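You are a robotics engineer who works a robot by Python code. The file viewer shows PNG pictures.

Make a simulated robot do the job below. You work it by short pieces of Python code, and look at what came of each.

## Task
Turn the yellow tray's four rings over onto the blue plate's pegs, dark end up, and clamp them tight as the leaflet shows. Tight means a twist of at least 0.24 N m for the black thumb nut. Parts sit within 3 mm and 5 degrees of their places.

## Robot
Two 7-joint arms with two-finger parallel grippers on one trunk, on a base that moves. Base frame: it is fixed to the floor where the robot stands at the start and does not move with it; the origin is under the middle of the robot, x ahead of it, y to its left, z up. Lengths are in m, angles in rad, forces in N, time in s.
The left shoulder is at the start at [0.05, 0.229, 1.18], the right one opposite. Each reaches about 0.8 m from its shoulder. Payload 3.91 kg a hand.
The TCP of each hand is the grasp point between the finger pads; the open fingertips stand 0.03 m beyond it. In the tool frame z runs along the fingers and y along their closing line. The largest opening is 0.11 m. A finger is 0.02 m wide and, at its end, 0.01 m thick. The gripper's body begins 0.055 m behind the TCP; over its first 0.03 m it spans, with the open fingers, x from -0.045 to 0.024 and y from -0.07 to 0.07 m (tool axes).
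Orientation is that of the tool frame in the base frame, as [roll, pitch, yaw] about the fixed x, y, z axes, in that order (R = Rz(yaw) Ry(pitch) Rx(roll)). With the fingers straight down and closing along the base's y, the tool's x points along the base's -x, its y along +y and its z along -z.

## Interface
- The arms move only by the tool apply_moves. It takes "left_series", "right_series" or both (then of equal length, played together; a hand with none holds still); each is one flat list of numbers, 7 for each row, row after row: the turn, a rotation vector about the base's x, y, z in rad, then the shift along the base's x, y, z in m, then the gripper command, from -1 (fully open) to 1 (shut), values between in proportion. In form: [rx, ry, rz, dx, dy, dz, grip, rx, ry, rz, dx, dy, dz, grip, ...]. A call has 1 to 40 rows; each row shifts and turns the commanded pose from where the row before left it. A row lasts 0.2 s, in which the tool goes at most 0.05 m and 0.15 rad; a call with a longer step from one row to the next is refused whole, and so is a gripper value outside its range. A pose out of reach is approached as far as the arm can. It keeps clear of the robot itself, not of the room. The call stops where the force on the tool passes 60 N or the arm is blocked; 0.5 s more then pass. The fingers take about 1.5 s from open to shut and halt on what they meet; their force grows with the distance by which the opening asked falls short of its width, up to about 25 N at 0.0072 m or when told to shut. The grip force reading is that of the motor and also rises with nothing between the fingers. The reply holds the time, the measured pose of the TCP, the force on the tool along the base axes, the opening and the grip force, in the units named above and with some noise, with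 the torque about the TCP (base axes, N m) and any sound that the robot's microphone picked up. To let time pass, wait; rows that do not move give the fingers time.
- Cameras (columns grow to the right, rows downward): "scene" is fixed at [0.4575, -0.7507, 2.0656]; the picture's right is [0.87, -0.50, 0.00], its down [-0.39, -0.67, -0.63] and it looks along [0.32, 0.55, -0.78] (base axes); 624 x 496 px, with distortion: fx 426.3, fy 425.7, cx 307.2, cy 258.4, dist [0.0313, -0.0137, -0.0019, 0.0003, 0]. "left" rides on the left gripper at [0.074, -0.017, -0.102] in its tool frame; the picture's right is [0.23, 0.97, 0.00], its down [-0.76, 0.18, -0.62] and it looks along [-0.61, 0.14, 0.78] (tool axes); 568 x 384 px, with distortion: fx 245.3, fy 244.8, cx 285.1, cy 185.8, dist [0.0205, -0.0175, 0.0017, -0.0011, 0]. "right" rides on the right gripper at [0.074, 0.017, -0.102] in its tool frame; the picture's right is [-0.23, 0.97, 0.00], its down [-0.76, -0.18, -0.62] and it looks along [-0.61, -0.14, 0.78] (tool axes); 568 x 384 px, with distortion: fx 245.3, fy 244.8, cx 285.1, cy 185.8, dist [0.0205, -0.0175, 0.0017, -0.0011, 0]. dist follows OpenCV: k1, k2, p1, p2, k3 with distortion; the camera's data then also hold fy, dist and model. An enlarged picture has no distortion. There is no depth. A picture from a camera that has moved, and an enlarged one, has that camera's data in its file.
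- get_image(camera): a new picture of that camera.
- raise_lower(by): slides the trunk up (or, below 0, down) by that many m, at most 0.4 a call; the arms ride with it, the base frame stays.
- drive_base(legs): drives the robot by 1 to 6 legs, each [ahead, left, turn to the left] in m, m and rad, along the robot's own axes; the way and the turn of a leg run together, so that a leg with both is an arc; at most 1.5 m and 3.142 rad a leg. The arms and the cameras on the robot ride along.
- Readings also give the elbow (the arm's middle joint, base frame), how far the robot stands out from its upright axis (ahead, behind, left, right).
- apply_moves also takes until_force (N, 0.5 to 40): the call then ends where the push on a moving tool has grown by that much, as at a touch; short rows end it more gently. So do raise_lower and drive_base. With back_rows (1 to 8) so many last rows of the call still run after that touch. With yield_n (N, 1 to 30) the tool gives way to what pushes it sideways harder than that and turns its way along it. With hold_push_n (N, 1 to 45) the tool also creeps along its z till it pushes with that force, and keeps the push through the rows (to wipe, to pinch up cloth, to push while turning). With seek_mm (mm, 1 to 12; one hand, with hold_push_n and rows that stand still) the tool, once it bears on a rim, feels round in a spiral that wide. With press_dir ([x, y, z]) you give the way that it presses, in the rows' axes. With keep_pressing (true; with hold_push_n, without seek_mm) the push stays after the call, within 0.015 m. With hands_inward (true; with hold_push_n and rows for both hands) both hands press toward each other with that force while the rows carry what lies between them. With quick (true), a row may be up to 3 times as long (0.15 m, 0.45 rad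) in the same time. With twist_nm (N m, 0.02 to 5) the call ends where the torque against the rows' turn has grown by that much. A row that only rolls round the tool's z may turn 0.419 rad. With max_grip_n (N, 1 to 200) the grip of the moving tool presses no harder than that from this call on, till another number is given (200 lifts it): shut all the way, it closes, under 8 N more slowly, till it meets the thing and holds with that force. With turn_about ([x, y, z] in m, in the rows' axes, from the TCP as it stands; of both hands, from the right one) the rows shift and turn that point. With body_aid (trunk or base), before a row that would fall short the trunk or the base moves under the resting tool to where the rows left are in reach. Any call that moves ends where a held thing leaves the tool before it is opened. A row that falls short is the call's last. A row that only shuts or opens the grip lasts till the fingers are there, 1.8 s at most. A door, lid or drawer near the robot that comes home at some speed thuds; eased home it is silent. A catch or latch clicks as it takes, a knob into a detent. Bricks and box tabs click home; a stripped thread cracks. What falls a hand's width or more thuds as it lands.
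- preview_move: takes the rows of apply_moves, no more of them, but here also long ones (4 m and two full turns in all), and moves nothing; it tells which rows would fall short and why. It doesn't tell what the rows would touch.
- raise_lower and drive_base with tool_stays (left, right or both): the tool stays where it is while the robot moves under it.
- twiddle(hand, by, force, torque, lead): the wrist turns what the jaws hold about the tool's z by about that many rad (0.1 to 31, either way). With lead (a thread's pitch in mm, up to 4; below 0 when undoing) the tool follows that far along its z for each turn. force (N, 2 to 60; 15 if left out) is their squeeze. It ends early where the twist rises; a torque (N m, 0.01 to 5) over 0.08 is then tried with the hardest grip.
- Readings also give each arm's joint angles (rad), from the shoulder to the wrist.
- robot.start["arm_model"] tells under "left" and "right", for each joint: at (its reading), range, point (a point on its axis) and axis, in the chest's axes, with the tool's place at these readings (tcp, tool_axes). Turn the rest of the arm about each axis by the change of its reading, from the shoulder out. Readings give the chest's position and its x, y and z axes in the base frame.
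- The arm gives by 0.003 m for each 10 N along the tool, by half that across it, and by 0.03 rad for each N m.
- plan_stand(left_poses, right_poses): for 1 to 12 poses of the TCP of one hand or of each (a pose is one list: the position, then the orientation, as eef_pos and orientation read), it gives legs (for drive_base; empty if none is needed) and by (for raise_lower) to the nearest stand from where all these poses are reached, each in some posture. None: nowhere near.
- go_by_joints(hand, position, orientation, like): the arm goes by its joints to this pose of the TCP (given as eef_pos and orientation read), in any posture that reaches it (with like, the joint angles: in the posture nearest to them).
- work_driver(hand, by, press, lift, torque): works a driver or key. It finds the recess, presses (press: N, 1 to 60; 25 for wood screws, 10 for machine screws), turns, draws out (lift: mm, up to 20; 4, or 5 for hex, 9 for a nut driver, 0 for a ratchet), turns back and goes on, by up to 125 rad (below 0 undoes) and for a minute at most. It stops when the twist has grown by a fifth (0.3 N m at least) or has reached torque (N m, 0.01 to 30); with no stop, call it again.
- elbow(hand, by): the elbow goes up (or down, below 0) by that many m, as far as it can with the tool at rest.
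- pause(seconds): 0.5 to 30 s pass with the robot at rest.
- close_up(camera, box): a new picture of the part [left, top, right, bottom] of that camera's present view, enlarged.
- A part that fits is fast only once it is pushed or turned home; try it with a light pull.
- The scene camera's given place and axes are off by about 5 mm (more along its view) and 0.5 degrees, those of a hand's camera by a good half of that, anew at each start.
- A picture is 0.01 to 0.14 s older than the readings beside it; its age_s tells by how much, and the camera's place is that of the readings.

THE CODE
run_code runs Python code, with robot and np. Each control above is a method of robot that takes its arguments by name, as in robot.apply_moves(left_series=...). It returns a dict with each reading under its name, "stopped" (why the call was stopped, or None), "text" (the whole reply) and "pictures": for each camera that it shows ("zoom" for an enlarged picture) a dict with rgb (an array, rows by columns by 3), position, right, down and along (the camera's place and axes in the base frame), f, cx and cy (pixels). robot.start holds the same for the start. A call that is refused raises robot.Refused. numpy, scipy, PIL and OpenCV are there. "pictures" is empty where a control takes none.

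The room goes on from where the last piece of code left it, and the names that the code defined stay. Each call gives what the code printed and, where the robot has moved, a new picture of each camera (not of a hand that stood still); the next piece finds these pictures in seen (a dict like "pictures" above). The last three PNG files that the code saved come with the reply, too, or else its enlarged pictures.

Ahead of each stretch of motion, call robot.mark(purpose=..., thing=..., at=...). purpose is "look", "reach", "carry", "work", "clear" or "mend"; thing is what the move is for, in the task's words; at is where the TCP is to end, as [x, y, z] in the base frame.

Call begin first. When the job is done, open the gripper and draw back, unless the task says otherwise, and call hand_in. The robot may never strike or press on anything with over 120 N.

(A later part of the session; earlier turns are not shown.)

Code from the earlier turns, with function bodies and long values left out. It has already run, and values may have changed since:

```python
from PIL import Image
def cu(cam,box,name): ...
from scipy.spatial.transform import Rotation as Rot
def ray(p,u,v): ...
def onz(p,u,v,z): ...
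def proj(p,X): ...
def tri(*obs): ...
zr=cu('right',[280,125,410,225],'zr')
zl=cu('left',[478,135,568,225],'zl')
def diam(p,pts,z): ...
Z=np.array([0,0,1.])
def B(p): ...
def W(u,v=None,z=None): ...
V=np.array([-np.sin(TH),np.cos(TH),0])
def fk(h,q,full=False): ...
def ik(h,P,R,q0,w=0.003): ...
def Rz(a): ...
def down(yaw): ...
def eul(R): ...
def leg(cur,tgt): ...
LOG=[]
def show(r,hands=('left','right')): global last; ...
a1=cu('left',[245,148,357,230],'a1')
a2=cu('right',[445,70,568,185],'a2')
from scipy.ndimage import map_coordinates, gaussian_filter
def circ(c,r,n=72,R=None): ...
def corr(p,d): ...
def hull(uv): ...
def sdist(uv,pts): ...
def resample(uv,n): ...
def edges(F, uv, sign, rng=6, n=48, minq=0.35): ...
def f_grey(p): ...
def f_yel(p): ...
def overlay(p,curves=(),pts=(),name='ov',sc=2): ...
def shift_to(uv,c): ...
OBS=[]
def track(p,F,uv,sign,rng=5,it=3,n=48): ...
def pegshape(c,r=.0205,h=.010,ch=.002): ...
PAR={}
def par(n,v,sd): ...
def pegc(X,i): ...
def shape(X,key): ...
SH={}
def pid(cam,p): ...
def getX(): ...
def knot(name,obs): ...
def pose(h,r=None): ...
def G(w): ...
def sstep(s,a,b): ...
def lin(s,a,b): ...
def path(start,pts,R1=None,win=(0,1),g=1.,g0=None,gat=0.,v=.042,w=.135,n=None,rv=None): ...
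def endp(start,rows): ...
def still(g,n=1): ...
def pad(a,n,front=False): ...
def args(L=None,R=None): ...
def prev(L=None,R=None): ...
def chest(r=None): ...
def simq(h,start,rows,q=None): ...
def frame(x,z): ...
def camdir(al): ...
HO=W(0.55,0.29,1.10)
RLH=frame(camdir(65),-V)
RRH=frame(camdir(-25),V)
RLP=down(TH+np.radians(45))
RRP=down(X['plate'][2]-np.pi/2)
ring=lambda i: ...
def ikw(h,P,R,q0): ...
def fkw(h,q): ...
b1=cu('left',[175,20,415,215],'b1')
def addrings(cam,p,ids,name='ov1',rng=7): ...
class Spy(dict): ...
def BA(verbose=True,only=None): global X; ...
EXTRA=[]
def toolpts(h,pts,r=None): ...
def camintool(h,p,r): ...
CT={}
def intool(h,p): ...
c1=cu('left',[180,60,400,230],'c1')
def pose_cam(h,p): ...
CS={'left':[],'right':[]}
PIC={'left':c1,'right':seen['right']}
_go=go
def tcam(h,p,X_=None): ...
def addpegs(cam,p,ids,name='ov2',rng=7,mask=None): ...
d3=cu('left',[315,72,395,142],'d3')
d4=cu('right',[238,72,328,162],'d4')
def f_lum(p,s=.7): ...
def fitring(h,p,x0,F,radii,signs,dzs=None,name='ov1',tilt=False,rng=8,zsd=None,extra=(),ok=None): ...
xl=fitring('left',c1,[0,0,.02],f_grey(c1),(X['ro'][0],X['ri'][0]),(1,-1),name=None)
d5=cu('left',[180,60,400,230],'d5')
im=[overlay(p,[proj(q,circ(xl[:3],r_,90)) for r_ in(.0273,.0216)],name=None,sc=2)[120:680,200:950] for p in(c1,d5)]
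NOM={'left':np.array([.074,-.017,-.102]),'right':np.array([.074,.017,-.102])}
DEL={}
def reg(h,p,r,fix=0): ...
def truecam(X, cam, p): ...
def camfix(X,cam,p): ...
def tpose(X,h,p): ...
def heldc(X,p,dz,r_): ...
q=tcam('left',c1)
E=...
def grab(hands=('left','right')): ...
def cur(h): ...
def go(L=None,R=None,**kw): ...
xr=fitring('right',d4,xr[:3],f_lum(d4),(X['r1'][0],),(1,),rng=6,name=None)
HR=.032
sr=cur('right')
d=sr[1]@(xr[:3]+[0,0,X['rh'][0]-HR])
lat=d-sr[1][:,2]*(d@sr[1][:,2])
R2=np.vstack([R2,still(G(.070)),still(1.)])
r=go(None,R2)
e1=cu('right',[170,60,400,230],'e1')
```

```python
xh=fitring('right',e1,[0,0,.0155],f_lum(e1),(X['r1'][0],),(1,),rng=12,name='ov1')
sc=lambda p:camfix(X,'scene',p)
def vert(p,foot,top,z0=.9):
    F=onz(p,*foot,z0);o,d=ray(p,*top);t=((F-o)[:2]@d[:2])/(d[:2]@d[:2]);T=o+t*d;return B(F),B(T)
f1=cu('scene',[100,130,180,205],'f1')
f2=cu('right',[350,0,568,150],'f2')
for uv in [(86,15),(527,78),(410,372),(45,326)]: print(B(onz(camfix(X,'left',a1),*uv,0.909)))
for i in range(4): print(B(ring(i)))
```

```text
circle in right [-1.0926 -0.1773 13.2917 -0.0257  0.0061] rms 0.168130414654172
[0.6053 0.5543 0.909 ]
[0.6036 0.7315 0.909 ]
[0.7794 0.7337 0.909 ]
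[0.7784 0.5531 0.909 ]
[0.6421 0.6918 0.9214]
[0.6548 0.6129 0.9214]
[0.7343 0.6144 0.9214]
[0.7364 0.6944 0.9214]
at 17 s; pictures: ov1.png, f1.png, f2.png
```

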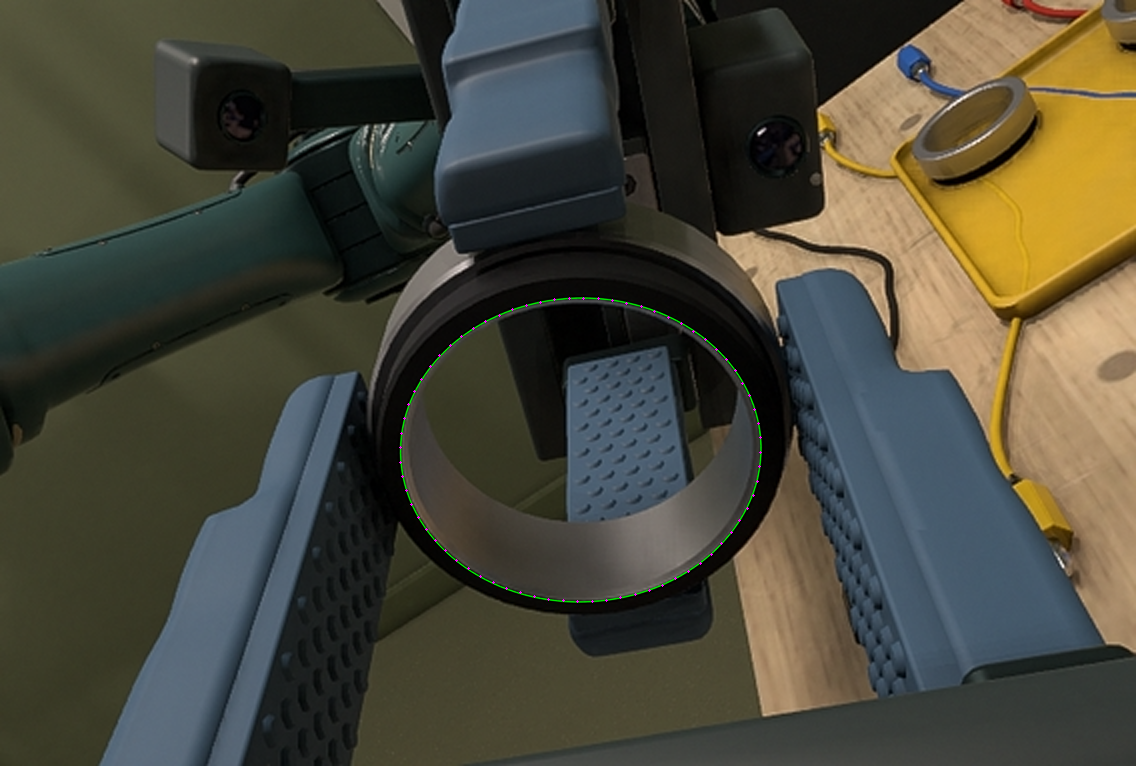

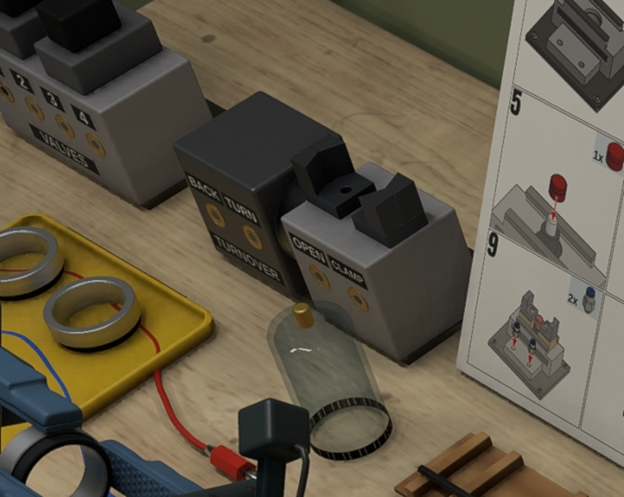

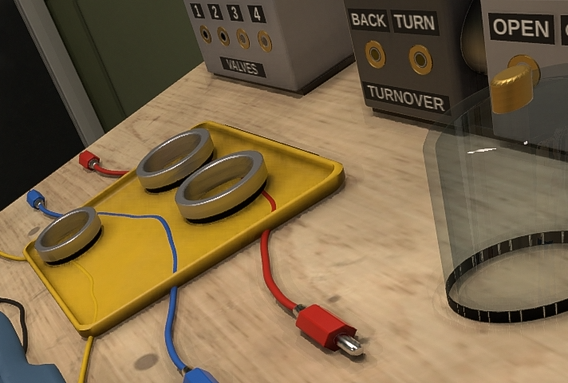

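```python
print('turnover',vert(sc(f1),(222,258),(173,146)))
print('clamp',vert(sc(f1),(403,362),(362,268)))
print('valves',vert(sc(f1),(143,208),(92,112)))
print('bowl',vert(sc(f1),(350,428),(303,308)))
print('jaw tip',[B(onz(sc(f1),395,178,z)) for z in(1.0,1.02,1.04)])
pr_=camfix(X,'right',f2)
print('rim',vert(pr_,(343,186),(345,168)),vert(pr_,(90,337),(88,330)))
print('turnover foot',B(onz(pr_,366,110,.9)),B(onz(pr_,440,128,.9)),'valves',B(onz(pr_,215,80,.9)),B(onz(pr_,305,98,.9)))
f3=cu('right',[370,80,430,135],'f3')
pr_=camfix(X,'right',f3)
cs=[]
for z in(.9,.909):
    cs.append(proj(pr_,[W(u,v,z) for u,v in[(.604,.554),(.604,.732),(.779,.733),(.779,.554)]]))
overlay(f3,cs,name='ov1')
```

```text
turnover (array([0.8249, 0.6107, 0.9   ]), array([0.8241, 0.6111, 0.9876]))
clamp (array([0.8263, 0.4388, 0.9   ]), array([0.8235, 0.4403, 0.9748]))
valves (array([0.8272, 0.6937, 0.9   ]), array([0.8229, 0.6956, 0.977 ]))
bowl (array([0.7673, 0.4185, 0.9   ]), array([0.7679, 0.4182, 0.9931]))
jaw tip [array([0.875 , 0.4597, 1.    ]), array([0.861 , 0.4348, 1.02  ]), array([0.847 , 0.4099, 1.04  ])]
rim (array([0.7743, 0.5565, 0.9   ]), array([0.7768, 0.5553, 0.9112])) (array([0.6095, 0.5598, 0.9   ]), array([0.6107, 0.5597, 0.9061]))
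turnover foot [0.8258 0.6202 0.9   ] [0.8248 0.5556 0.9   ] valves [0.8225 0.821  0.9   ] [0.8246 0.6856 0.9   ]
at 17 s; pictures: f3.png, ov1.png
```

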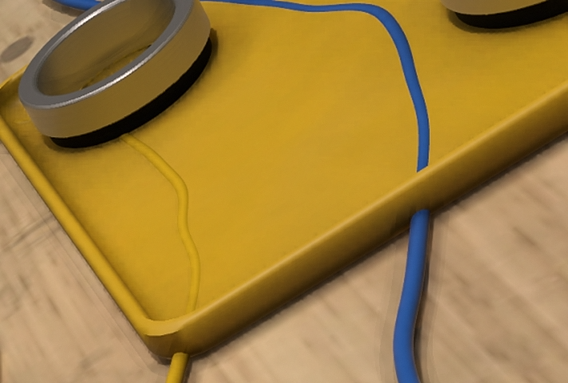

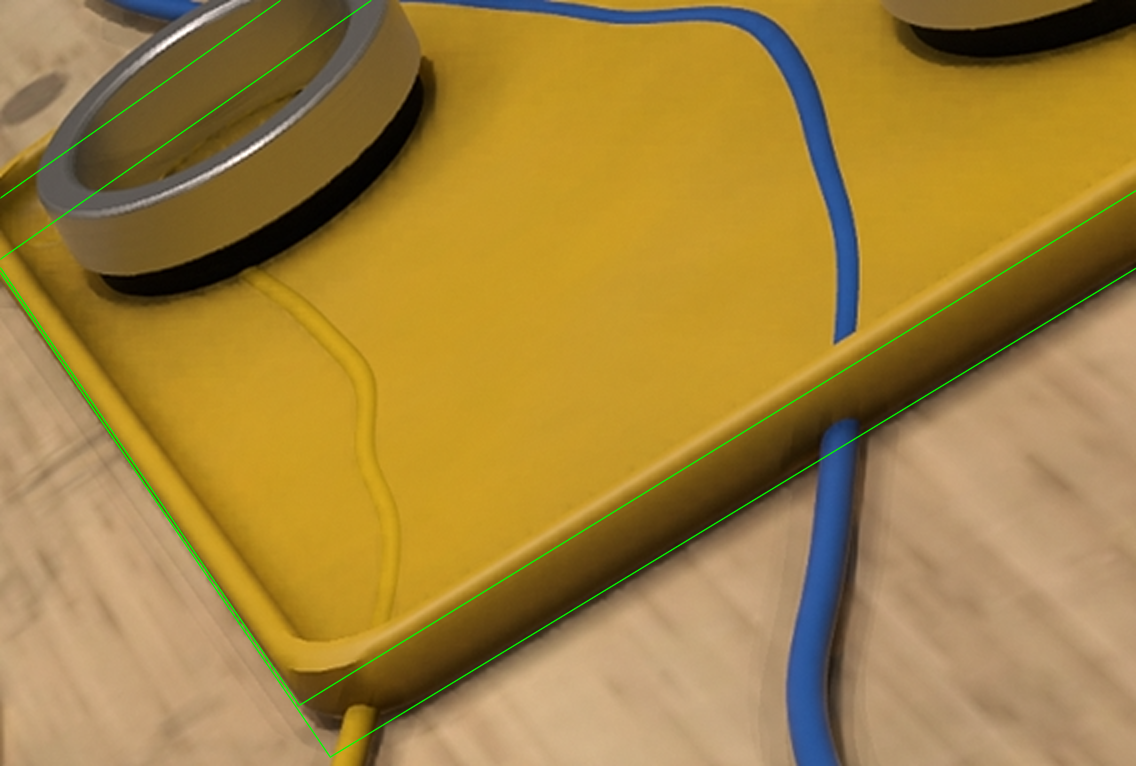

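```python
GR=.020;WO=.067
def left_fetch(i):
    sl=cur('left');tg=ring(i)+[0,0,GR];P=sl[0]
    a=path(sl,[P+.09*V,W(.60,.52,1.11),tg+[0,0,.16],tg+[0,0,.08],tg+[0,0,.04],tg],RLP,win=(.1,.72),g=G(WO),v=.045,w=.14)
    # slow the last stretch
    tail=a[-3:];a=a[:-3];s=endp(sl,a);b=path(s,[s[0]+tail[:,3:6].sum(0)*.3,tg],RLP,g=G(WO),n=4)
    return np.vstack([still(G(WO)),a,b]),tg
def right_carry(i,xh,gap=.012):
    sr=cur('right');P=sr[0];tg=pegc(X,i)+[0,0,gap+xh[2]+X['rh'][0]]-RRP@np.array([xh[0],xh[1],0])
    a=path(sr,[P-.09*V,W(.575,.03,1.11),tg+[0,0,.14],tg+[0,0,.06],tg],RRP,win=(.08,.78),g=1.,v=.045,w=.14)
    return np.vstack([still(1.),a]),tg
def trace(h,rows,off=(0,0,.03)):
    s=cur(h)
    for k in range(len(rows)):
        s=endp(s,rows[k:k+1]);print(k,B(s[0]+s[1]@off),B(s[1][:,2]).round(2),round(np.linalg.norm(rows[k,3:6]),3),round(np.linalg.norm(rows[k,:3]),3))
RRP=down(X['plate'][2]-np.pi/2)
L3,tl=left_fetch(2);R3,tr=right_carry(2,xh)
trace('left',L3);trace('right',R3);print(B(np.r_[X['plate'][:2],X['studz']]))
prev(L3,R3)
pr_=camfix(X,'right',f2);overlay(f2,[proj(pr_,shape(X,(k,i))) for i in(0,2,3) for k in('ro',)],name='ov1')
```

```text
0 [0.5488 0.2832 1.1   ] [-0. -1.  0.] 0.0 0.0
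1 [0.5493 0.3052 1.1001] [-0. -1.  0.] 0.022 0.0
2 [0.5532 0.3432 1.0999] [ 0.   -1.   -0.02] 0.038 0.027
3 [0.5603 0.376  1.0974] [ 0.02 -0.99 -0.14] 0.033 0.123
4 [0.5689 0.4028 1.0947] [ 0.04 -0.96 -0.27] 0.027 0.131
5 [0.5786 0.4264 1.0921] [ 0.05 -0.92 -0.39] 0.024 0.134
6 [0.5893 0.4481 1.0895] [ 0.06 -0.86 -0.51] 0.022 0.134
7 [0.601  0.4685 1.087 ] [ 0.07 -0.78 -0.62] 0.022 0.135
8 [0.6137 0.4882 1.0846] [ 0.07 -0.69 -0.72] 0.021 0.135
9 [0.6273 0.5073 1.0822] [ 0.07 -0.59 -0.8 ] 0.021 0.135
10 [0.6422 0.5263 1.0796] [ 0.06 -0.48 -0.87] 0.022 0.135
11 [0.6586 0.5454 1.0768] [ 0.05 -0.36 -0.93] 0.023 0.134
12 [0.6771 0.565  1.073 ] [ 0.04 -0.24 -0.97] 0.025 0.133
13 [0.6988 0.5855 1.0665] [ 0.02 -0.11 -0.99] 0.028 0.13
14 [0.7231 0.6065 1.049 ] [-0.  0. -1.] 0.035 0.116
15 [0.7342 0.6143 1.0082] [-0.  0. -1.] 0.043 0.0
16 [0.7342 0.6143 0.9901] [-0.  0. -1.] 0.018 0.0
17 [0.7343 0.6143 0.9573] [-0.  0. -1.] 0.033 0.0
18 [0.7343 0.6144 0.9246] [-0.  0. -1.] 0.033 0.0
19 [0.7343 0.6144 0.9114] [-0. -0. -1.] 0.013 0.0
0 [0.5471 0.2957 1.1017] [-0.  1.  0.] 0.0 0.0
1 [0.5474 0.2742 1.1017] [-0.  1.  0.] 0.022 0.0
2 [0.5489 0.2369 1.101 ] [-0.01  1.   -0.04] 0.037 0.041
3 [0.5514 0.2015 1.0985] [-0.03  0.99 -0.15] 0.035 0.115
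4 [0.5546 0.1705 1.0959] [-0.04  0.96 -0.27] 0.03 0.125
5 [0.5582 0.1422 1.0933] [-0.06  0.92 -0.39] 0.027 0.128
6 [0.5623 0.1152 1.0908] [-0.07  0.86 -0.5 ] 0.026 0.129
7 [0.5667 0.0889 1.0884] [-0.08  0.79 -0.6 ] 0.025 0.13
8 [0.5714 0.0627 1.0861] [-0.08  0.71 -0.7 ] 0.024 0.13
9 [0.5764 0.0363 1.084 ] [-0.08  0.61 -0.79] 0.024 0.13
10 [0.5817 0.0091 1.082 ] [-0.07  0.51 -0.86] 0.025 0.13
11 [ 0.5874 -0.0192  1.0797] [-0.06  0.39 -0.92] 0.026 0.13
12 [ 0.5937 -0.0493  1.0767] [-0.05  0.28 -0.96] 0.027 0.128
13 [ 0.6007 -0.082   1.0715] [-0.03  0.16 -0.99] 0.03 0.125
14 [ 0.6085 -0.1173  1.06  ] [-0.01  0.05 -1.  ] 0.035 0.116
15 [ 0.6148 -0.1452  1.0301] [ 0.  0. -1.] 0.04 0.049
16 [ 0.6166 -0.1533  0.988 ] [ 0.  0. -1.] 0.043 0.0
17 [ 0.6169 -0.1543  0.9536] [ 0.  0. -1.] 0.034 0.0
18 [ 0.6169 -0.1544  0.9364] [ 0.  0. -1.] 0.017 0.0
[ 0.5792 -0.1131  0.9624]
every row is in reach
at 17 s; pictures: scene, ov1.png
```

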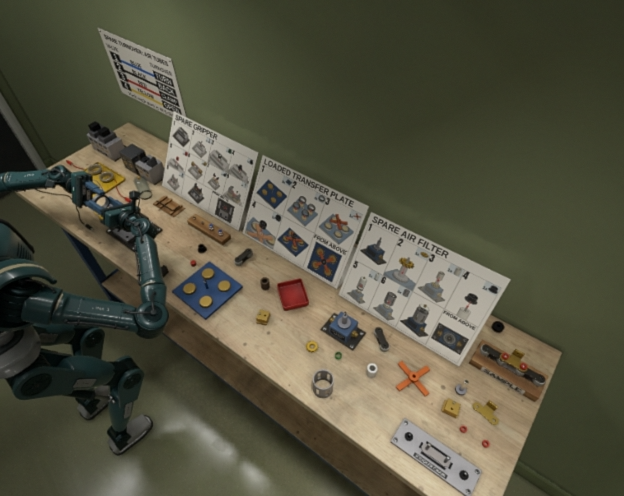

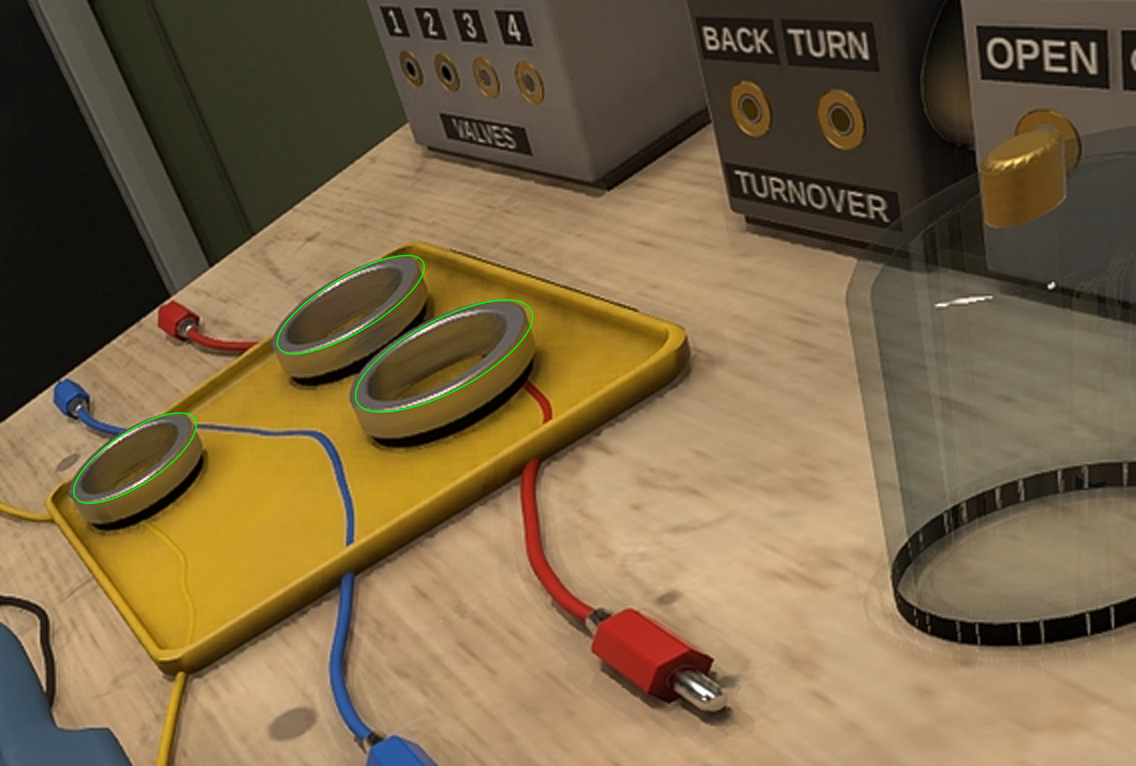

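```python
def left_fetch(i):
    sl=cur('left');tg=ring(i)+[0,0,GR+.022];P=sl[0]
    a=path(sl,[P+.09*V,W(.60,.52,1.11),tg+[0,0,.13],tg+[0,0,.055],tg],RLP,win=(.1,.76),g=G(WO),v=.045,w=.14)
    return np.vstack([still(G(WO)),a]),tg
L3,tl=left_fetch(2);R3,tr=right_carry(2,xh)
print(len(L3),len(R3))
robot.mark(purpose='carry',thing='first ring',at=(tr-[0,0,.022]).tolist())
r=go(L3,R3);print(B(tl),B(tr))
g1=cu('right',[170,40,400,230],'g1')
g2=cu('left',[180,50,400,220],'g2')
```

```text
18 19
t 21.3 stopped None
left B [0.7343 0.6117 0.9618] ori [3.14, 0.004, -1.954] F [-0.7, -0.5, 0.0] M [-0.01, 0.0, 0.0] open 0.0672 gf 0.1 
   q [1.395, 0.763, -1.337, 1.112, -1.737, 1.614, -1.97] elbow [0.4502 0.707  1.1423]
right B [ 0.6182 -0.1548  0.9671] ori [3.138, -0.001, 1.914] F [-0.2, -0.9, -1.1] M [-0.04, -0.02, 0.02] open 0.0541 gf 24.9 
   q [1.309, 1.077, -1.262, 1.405, -1.707, 1.621, -1.26] elbow [ 0.3212 -0.2083  1.1408]
  >> ["left joints allow a turn about the tool's z of: [1.047, -5.061]", "right joints allow a turn about the tool's z of: [4.189, -1.745]"]
[0.7343 0.6144 0.9634] [ 0.6169 -0.1544  0.9664]
at 21 s; pictures: scene, right, left, g1.png, g2.png
```

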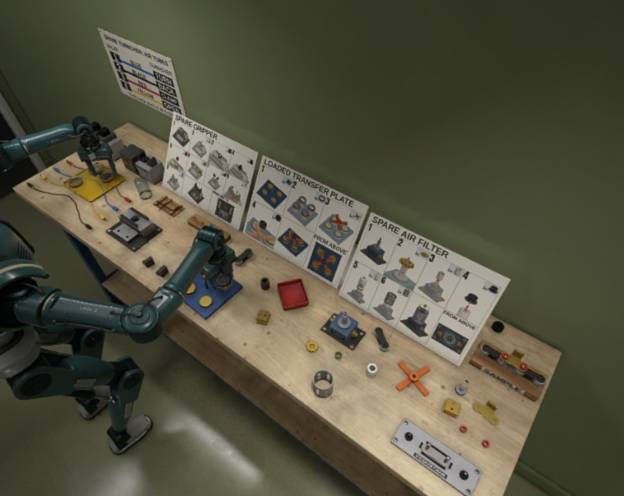

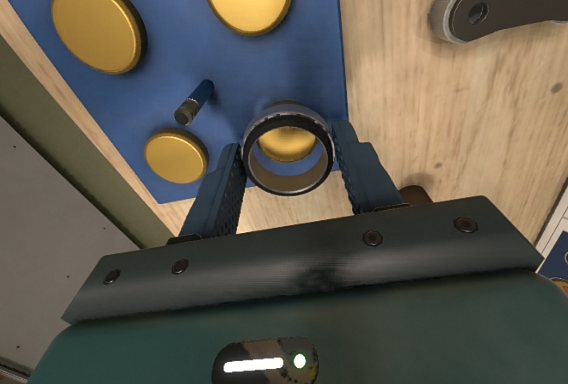

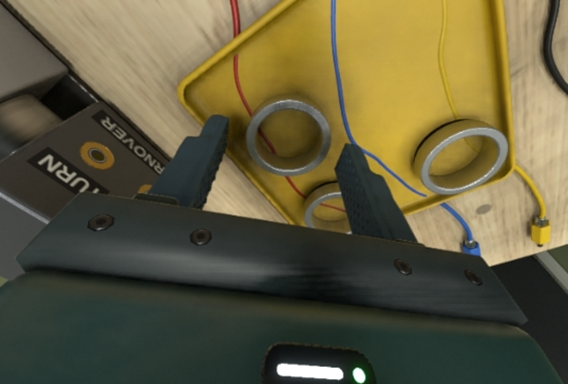

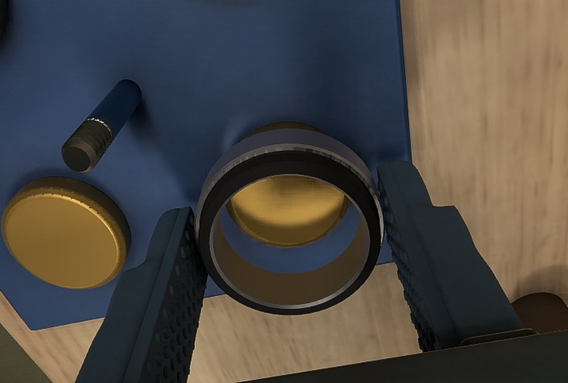

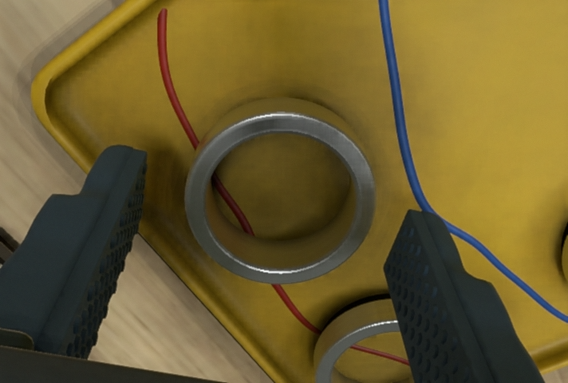

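```python
g3=cu('right',[30,0,330,200],'g3')
addpegs('right',g3,[0,1,3],name='ov2',rng=8)
q=tcam('right',g1)
xh=fitring('right',g1,xh[:3],f_lum(g1),(X['r1'][0],),(1,),rng=6,name=None)
inner=proj(q,circ(xh[:3]+[0,0,.016],.0212,90));top=proj(q,circ(xh[:3],.0212,90))
F=f_yel(g1);uv=proj(camfix(X,'right',g1),shape(X,('peg',2)));E=edges(F,uv,1,9,90);E=E[(sdist(inner,E)<-3)&(sdist(top,E)<-3)];OBS.append(('right',g1,('peg',2),E))
addrings('left',g2,[2],name=None)
BA(only=('cam','plate','peg','ring','alpha','r1','rh','zt','stud'))
def offset(i,p,xh):
    P,R=tpose(X,'right',p);c=P+R@(xh[:3]+[0,0,X['rh'][0]]);d=pegc(X,i)-c
    print('peg minus ring bottom (bench axes, mm)',B(d)*1000,'tilt',B(R[:,2]),'fit pose - cur',B(P-cur('right')[0])*1000);return d
xh=fitring('right',g1,xh[:3],f_lum(g1),(X['r1'][0],),(1,),rng=6,name=None)
xt=fitring('right',g1,xh[:3],f_lum(g1),(X['r1'][0],),(1,),rng=6,name=None,tilt=True)
d=offset(2,g1,xh)
pc=camfix(X,'right',g1);q=tcam('right',g1)
overlay(g1,[resample(proj(pc,shape(X,('peg',i))),90)[0] for i in(1,2)]+[proj(q,circ(xh[:3]+[0,0,dz],r_,90)) for dz,r_ in((0,X['r1'][0]),(.0165,.0212),(.0165,.0272))],[E],'ov1')
print('left: ring - tool',B(ring(2)-tpose(X,'left',g2)[0])*1000,B(tpose(X,'left',g2)[0]-cur('left')[0])*1000)
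```

```text
circle in right [-1.2206 -0.1833 13.5748 -0.0124  0.0071] rms 0.1477043479158624
cam_left [-0.0004  0.002   0.0031  0.0028 -0.0007 -0.0016] +- [0.0004 0.0004 0.0005 0.001  0.001  0.0011]
cam_right [-0.0016  0.0007  0.0003 -0.0036  0.0033  0.0037] +- [0.0003 0.0004 0.0005 0.0012 0.001  0.0009]
cam_scene [ 0.0005 -0.0039  0.0005  0.0011 -0.0029  0.0079] +- [0.0015 0.0015 0.0023 0.001  0.0011 0.0008]
ring0 [0.3175 0.8898] +- [0.0004 0.0004]
ring1 [0.3605 0.8222] +- [0.0004 0.0004]
ring2 [0.4331 0.8551] +- [0.0004 0.0004]
ring3 [0.4034 0.9296] +- [0.0004 0.0005]
ringz [0.9214] +- [0.0006]
plate [0.5776 0.1243 0.3438] +- [0.0004 0.0003 0.0011]
pegz [0.9244] +- [0.0006]
pegd [0.04] +- [0.]
pegr [0.0209] +- [0.]
pegh [0.0096] +- [0.0003]
pegc [0.002] +- [0.0003]
zt [0.8999] +- [0.0007]
studz [0.9622] +- [0.0007]
alpha [0.3084] +- [0.1548]
r1 [0.0223] +- [0.0001]
rh [0.0167] +- [0.0007]
rms [0.3 0.2 0.3 0.2 0.3 0.2 0.3 0.2 0.3 0.2 0.4 0.2 0.4 0.4 0.5 0.3 0.4 0.4 0.4 0.2 0.2 0.2 0.3 0.2 0.4 0.3 0.2 0.2 0.2 0.2 0.3 0.2 0.3 0.3 0.3 0.3 0.4
 0.3 0.2 0.3 0.3 0.4 0.3 0.3 0.2 0.6 0.4 0.3 0.2 0.7 0.3 0.3 0.4 0.5 0.5 0.2 0.  0.  0.1 0.1 0.1 0.5 0.7 0.2 0.7 0.2 0.4 0.6 0.1 0.3 0.1 0.2 0.2]
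circle in right [-1.004  -0.1708 13.3823 -0.0143  0.0039] rms 0.14881879861832203
circle in right [-0.9261 -0.1732 13.2604 -6.9188  1.8365] rms 0.08695750431337501
peg minus ring bottom (bench axes, mm) [ -0.2403   0.2991 -13.0522] tilt [ 0.0049 -0.0014 -1.    ] fit pose - cur [-0.3246 -0.1247  0.3   ]
left: ring - tool [  0.3646   4.17   -40.8442] [ 0.017  -0.4951  0.1977]
at 21 s; pictures: g3.png, ov2.png, ov1.png
```

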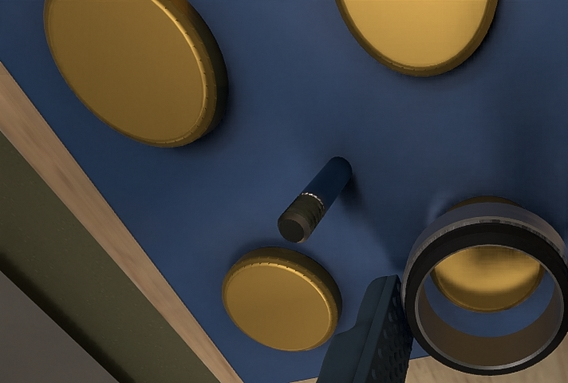

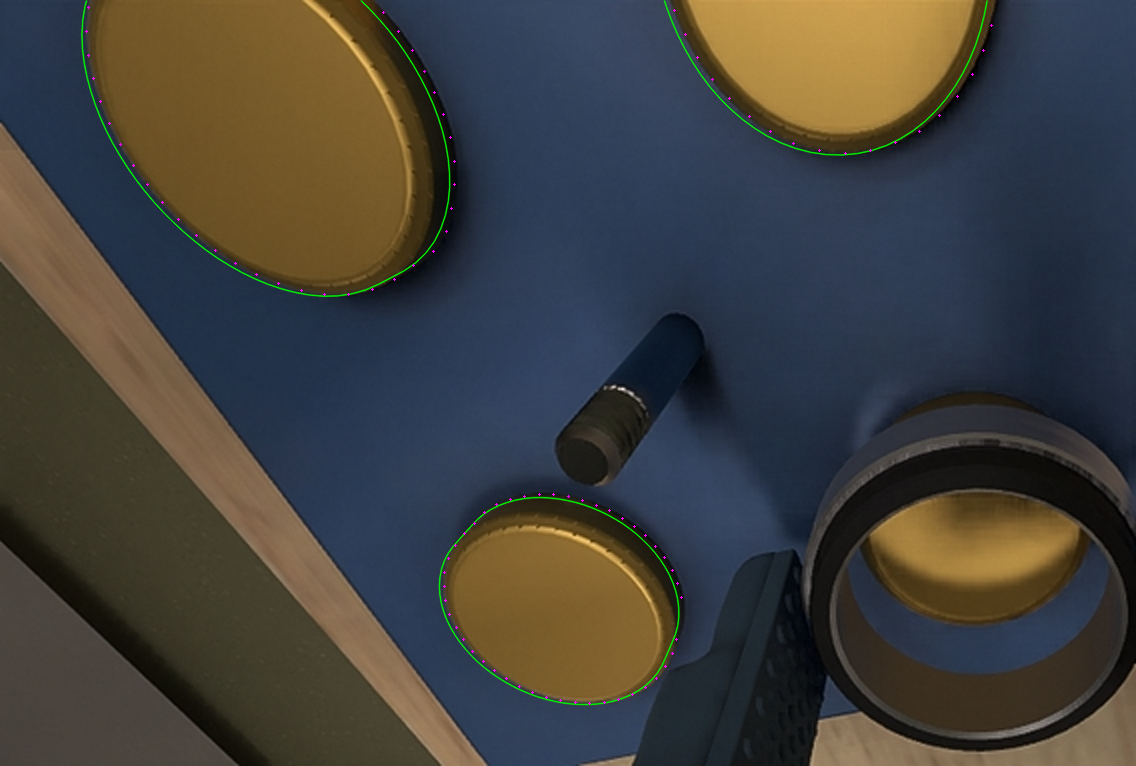

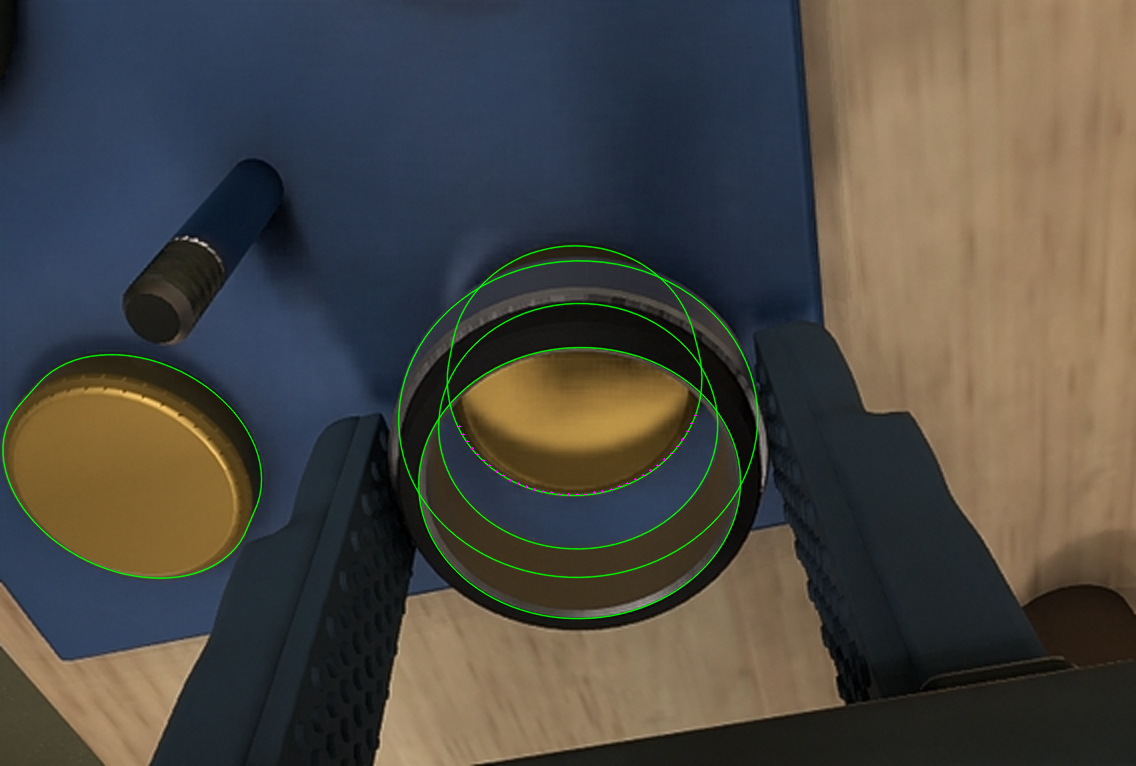

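```python
def rows_from(steps,g,rv=None):
    a=np.array([[0,0,0,*s,g] for s in steps],float)
    if rv is not None: a[0,:3]=rv
    return a
def level(h,R): return Rot.from_matrix(R@cur(h)[1].T).as_rotvec()
def descend(d,g,fr,rv=None):
    lat=np.array([d[0],d[1],0]);st=[Z*d[2]*f for f in fr];st[0]=st[0]+lat*.7;st[1]=st[1]+lat*.3
    return rows_from(st,g,rv)
dl=ring(2)+[0,0,GR]-tpose(X,'left',g2)[0]
dr=d-[0,0,X['pegh'][0]+.0012]
L4=descend(dl,G(WO),[.22,.28,.28,.22,0]);R4=descend(dr,1.,[.21,.21,.21,.21,.16])
r=go(L4,R4,until_force=6);print(B(ring(2)+[0,0,GR]),B(pegc(X,2)))
h1=cu('right',[170,40,400,230],'h1')
```

```text
t 23.4 stopped stopped in row 5 (right hand): the force on the tool changed by as much as was asked; the commanded pose now lies on the row's line, as far along as the tool got
left B [0.7348 0.6164 0.9414] ori [-3.141, 0.002, -1.954] F [0.2, -0.5, 0.3] M [-0.03, -0.04, -0.05] open 0.0672 gf 0.0 
   q [1.363, 0.759, -1.344, 1.086, -1.745, 1.573, -1.993] elbow [0.4483 0.7068 1.1357]
right B [ 0.6171 -0.1563  0.9452] ori [3.138, -0.002, 1.916] F [-0.4, 2.6, -0.2] M [0.04, 0.02, 0.03] open 0.054 gf 24.5 
   q [1.269, 1.073, -1.272, 1.396, -1.716, 1.574, -1.267] elbow [ 0.3167 -0.2099  1.1356]
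  >> ["left joints allow a turn about the tool's z of: [0.873, -5.061]", "right joints allow a turn about the tool's z of: [4.189, -1.745]", "stopped in row 5 (right hand): the force on the tool changed by as much as was asked; the commanded pose now lies on the row's line, as far along as the tool got"]
[0.7349 0.6153 0.9414] [ 0.6173 -0.1557  0.9244]
at 23 s; pictures: scene, right, left, h1.png
```

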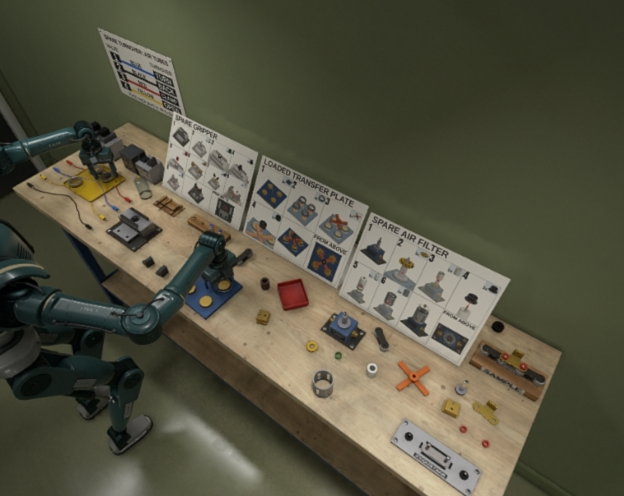

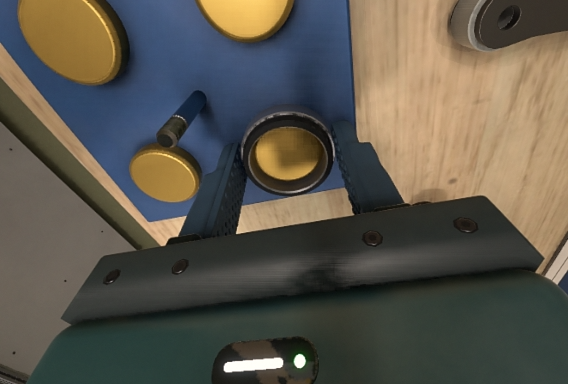

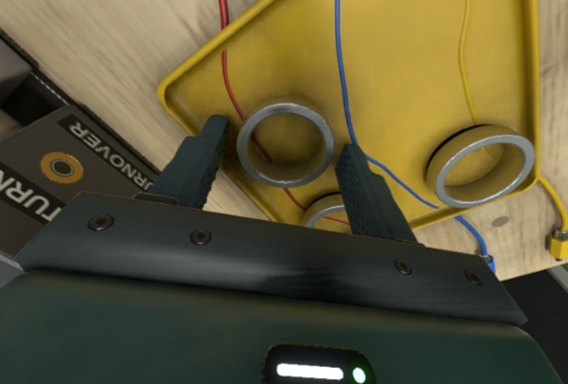

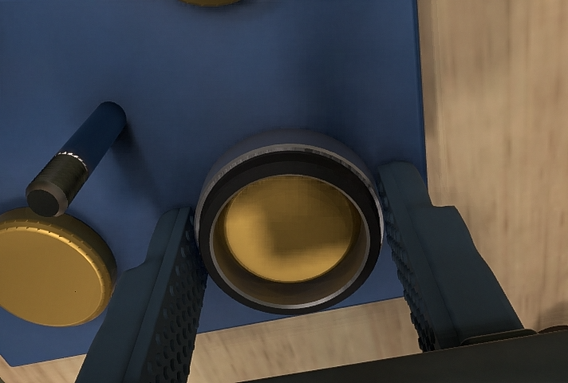

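```python
DK=.015  # dark face in the right tool when held
PLH=HO+GR*V;PRH=HO-(X['rh'][0]+DK)*V
def to_handover():
    sl=cur('left');P=sl[0]
    L=path(sl,[P+[0,0,.09],W(.58,.50,1.105),PLH],RLH,win=(.1,.92),g=1.,v=.045,w=.14)
    sr=cur('right');P=sr[0];tg=PRH-.032*V
    R=path(sr,[P+[0,0,.07],P+[0,0,.15],W(.56,.06,1.105),tg-.06*V,tg],RRH,win=(.15,.92),g=G(WO),v=.045,w=.14)
    n=max(len(L),len(R))
    L=path(sl,[sl[0]+[0,0,.09],W(.58,.50,1.105),PLH],RLH,win=(.1,.92),g=1.,v=.045,w=.14,n=n)
    return np.vstack([still(1.),L]),np.vstack([still(G(WO)),R])
L5,R5=to_handover();trace('left',L5);trace('right',R5);prev(L5,R5)
```

```text
0 [0.7352 0.6163 0.9117] [ 0.  0. -1.] 0.0 0.0
1 [0.7328 0.6144 0.9314] [ 0.  0. -1.] 0.02 0.0
2 [0.7199 0.6026 0.9617] [ 0.01 -0.03 -1.  ] 0.035 0.031
3 [0.7034 0.5838 0.9847] [ 0.02 -0.13 -0.99] 0.032 0.107
4 [0.6879 0.5645 1.0016] [ 0.04 -0.24 -0.97] 0.028 0.117
5 [0.6736 0.5453 1.0151] [ 0.05 -0.36 -0.93] 0.025 0.12
6 [0.6604 0.5262 1.0267] [ 0.06 -0.46 -0.88] 0.023 0.121
7 [0.6479 0.5072 1.0371] [ 0.07 -0.57 -0.82] 0.022 0.122
8 [0.6359 0.4881 1.0467] [ 0.07 -0.66 -0.75] 0.022 0.122
9 [0.6244 0.4688 1.0557] [ 0.07 -0.75 -0.66] 0.021 0.122
10 [0.6132 0.4489 1.0642] [ 0.07 -0.82 -0.57] 0.022 0.122
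11 [0.6023 0.4284 1.0723] [ 0.06 -0.88 -0.47] 0.022 0.122
12 [0.5915 0.4067 1.0799] [ 0.05 -0.93 -0.36] 0.023 0.121
13 [0.5809 0.3833 1.087 ] [ 0.04 -0.97 -0.25] 0.025 0.12
14 [0.5703 0.3569 1.0935] [ 0.02 -0.99 -0.14] 0.028 0.117
15 [0.5601 0.3258 1.0987] [ 0.01 -1.   -0.03] 0.032 0.108
16 [0.5528 0.2958 1.1002] [-0. -1. -0.] 0.031 0.032
17 [0.55 0.28 1.1 ] [-0. -1. -0.] 0.016 0.0
0 [ 0.6171 -0.1561  0.9154] [ 0.  0. -1.] 0.0 0.0
1 [ 0.617  -0.1561  0.937 ] [ 0.  0. -1.] 0.022 0.0
2 [ 0.6167 -0.1548  0.976 ] [ 0.  0. -1.] 0.039 0.0
3 [ 0.6142 -0.1448  1.0159] [-0.01  0.07 -1.  ] 0.041 0.066
4 [ 0.6082 -0.1208  1.0434] [-0.03  0.18 -0.98] 0.034 0.117
5 [ 0.6007 -0.0907  1.0576] [-0.04  0.3  -0.95] 0.031 0.125
6 [ 0.5935 -0.0609  1.0659] [-0.06  0.41 -0.91] 0.028 0.128
7 [ 0.5869 -0.0322  1.0717] [-0.07  0.52 -0.85] 0.026 0.13
8 [ 0.5808 -0.0044  1.0764] [-0.07  0.63 -0.77] 0.025 0.131
9 [0.5751 0.0228 1.0804] [-0.08  0.72 -0.69] 0.025 0.131
10 [0.5698 0.0499 1.0842] [-0.07  0.81 -0.59] 0.025 0.131
11 [0.5649 0.0773 1.0877] [-0.07  0.87 -0.48] 0.026 0.13
12 [0.5605 0.1054 1.0911] [-0.06  0.93 -0.37] 0.027 0.129
13 [0.5566 0.1352 1.0944] [-0.04  0.97 -0.25] 0.029 0.127
14 [0.5534 0.1678 1.0973] [-0.02  0.99 -0.13] 0.032 0.123
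15 [0.5512 0.205  1.0998] [-0.    1.   -0.02] 0.037 0.11
16 [0.5501 0.239  1.1001] [0. 1. 0.] 0.034 0.026
17 [0.55   0.2563 1.1   ] [0. 1. 0.] 0.017 0.0
every row is in reach
at 23 s; pictures: scene
```

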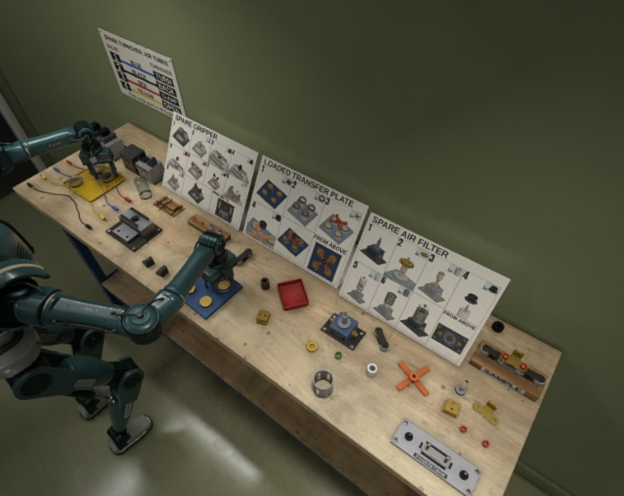

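```python
robot.mark(purpose='carry',thing='second ring',at=PLH.tolist())
r=go(L5,R5)
def look_handover(name='ov1'):
    p=cu('right',[228,70,348,180],'hv');PLr,RLr=cur('left');PRr,RRr=cur('right')
    x0=RRr.T@(PLr+RLr@[0.001,0,GR+X['rh'][0]]-PRr);print('predicted',x0*1000)
    F=f_lum(p);q=tcam('right',p);best=None
    for dx in np.arange(-.005,.0051,.0007):
        for dy in np.arange(-.005,.0051,.0007):
            a=proj(q,circ(x0+[dx,dy,0],X['r1'][0]-.0004,48));b=proj(q,circ(x0+[dx,dy,0],X['r1'][0]+.0012,48))
            s=np.clip(map_coordinates(F,a.T[::-1],order=1)-map_coordinates(F,b.T[::-1],order=1),-1,1).mean()
            if best is None or s>best[0]: best=(s,x0+[dx,dy,0])
    return fitring('right',p,best[1],F,(X['r1'][0],),(1,),rng=7,name=name,extra=[(.0272,.006)])
xr=look_handover()
i1=cu('scene',[165,255,250,322],'i1')
```

```text
t 27.9 stopped None
left B [0.5506 0.3118 1.101 ] ori [-1.572, -0.436, -2.736] F [0.2, -0.5, -1.0] M [0.05, 0.01, -0.02] open 0.0544 gf 24.7 
   q [0.794, 0.874, -0.892, 2.025, -0.745, 0.613, -2.306] elbow [0.3766 0.7374 1.0407]
right B [0.5492 0.2255 1.0998] ori [-1.568, -1.136, 0.403] F [-0.1, 0.1, -0.5] M [0.0, -0.01, -0.02] open 0.0674 gf 0.1 
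   q [0.894, 0.864, -0.979, 1.923, -0.576, 0.75, -0.874] elbow [ 0.3397 -0.1736  1.0536]
  >> ["left joints allow a turn about the tool's z of: [1.047, -6.283]", "right joints allow a turn about the tool's z of: [5.061, -2.618]"]
predicted [ 1.7152  0.2868 49.4509]
circle in right [ 1.0105  0.4436 47.1607 -0.0151 -0.013 ] rms 0.09741416161472216
at 28 s; pictures: scene, right, left, hv.png, ov1.png, i1.png
```

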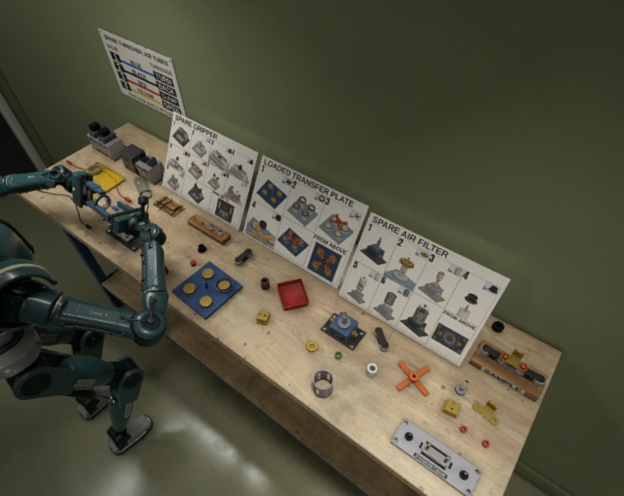

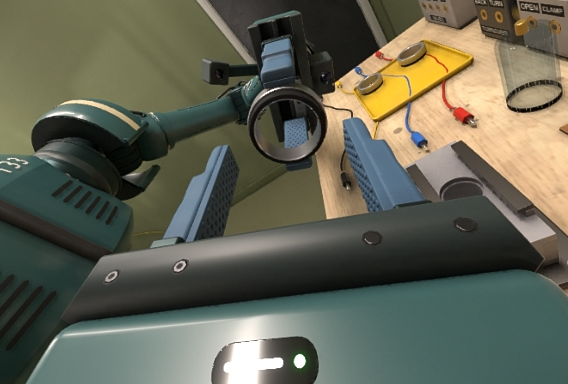

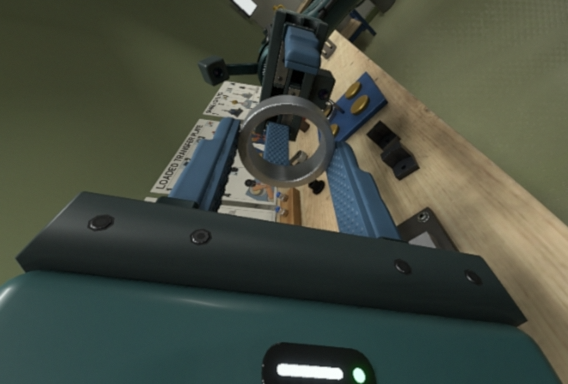

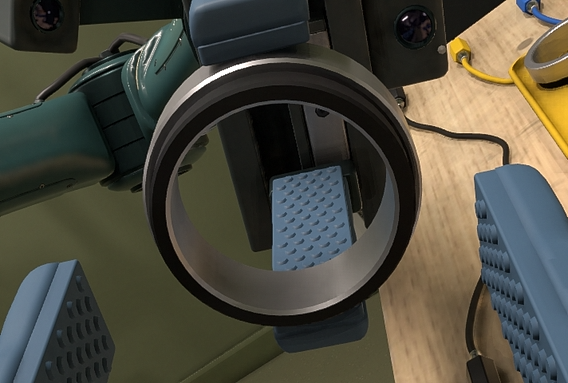

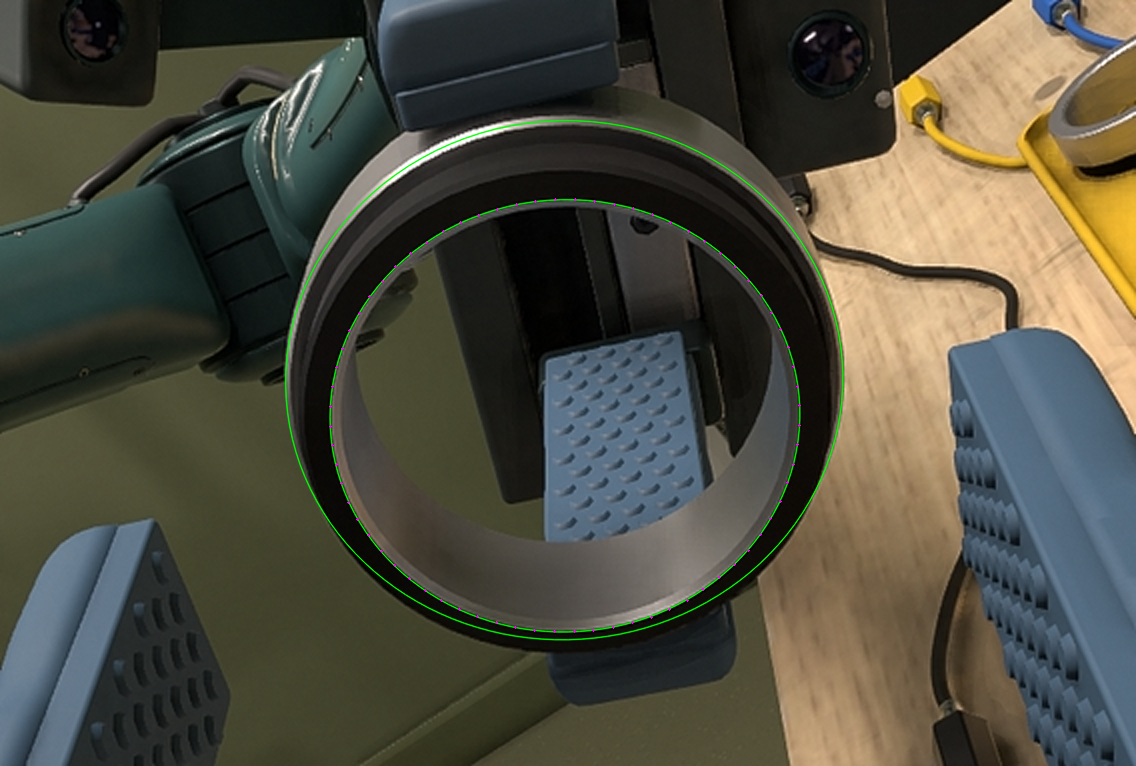

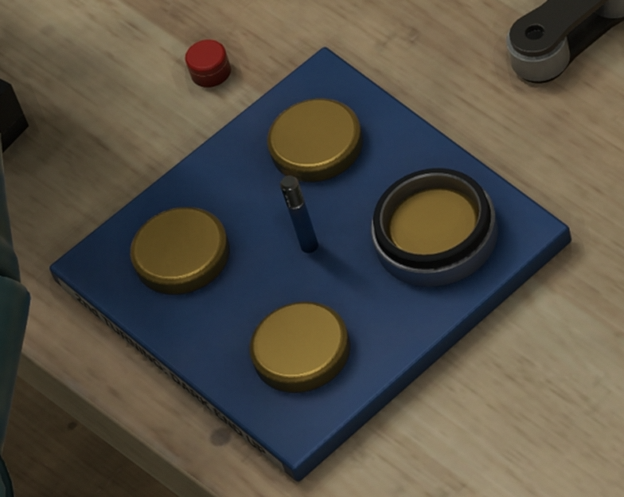

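```python
def take(xr,thing):
    global xh
    sr=cur('right');d=sr[1]@(xr[:3]-[0,0,DK]);lat=d-sr[1][:,2]*(d@sr[1][:,2])
    R2=path(sr,[sr[0]+lat+(d-lat)*.3,sr[0]+d],None,g=G(WO),n=3)
    R2=np.vstack([R2,still(G(WO)),still(1.)])
    robot.mark(purpose='reach',thing=thing+', held out by the left hand',at=(sr[0]+d).tolist())
    r=go(None,R2);print('left F',r['left_contact_force'],r['left_opening'])
    p=robot.close_up(camera='right',box=[170,60,400,230])['pictures']['zoom']
    xh=fitring('right',p,[0,0,DK],f_lum(p),(X['r1'][0],),(1,),rng=10,name='ov1')
    return r
r=take(xr,'second ring')
```

```text
t 29.8 stopped None
right B [0.5493 0.2579 1.0984] ori [-1.568, -1.136, 0.407] F [-1.7, -0.4, 2.1] M [0.03, 0.02, 0.0] open 0.0544 gf 25.0 
   q [0.93, 0.789, -1.031, 1.922, -0.635, 0.682, -0.831] elbow [ 0.3574 -0.1553  1.0504]
  >> ["right joints allow a turn about the tool's z of: [5.061, -2.618]"]
left F [2.0, 0.5, -1.6] 0.0544
circle in right [ 1.3889 -0.0414 16.1976 -0.0044 -0.0053] rms 0.055161638298537596
at 30 s; pictures: scene, right, ov1.png
```

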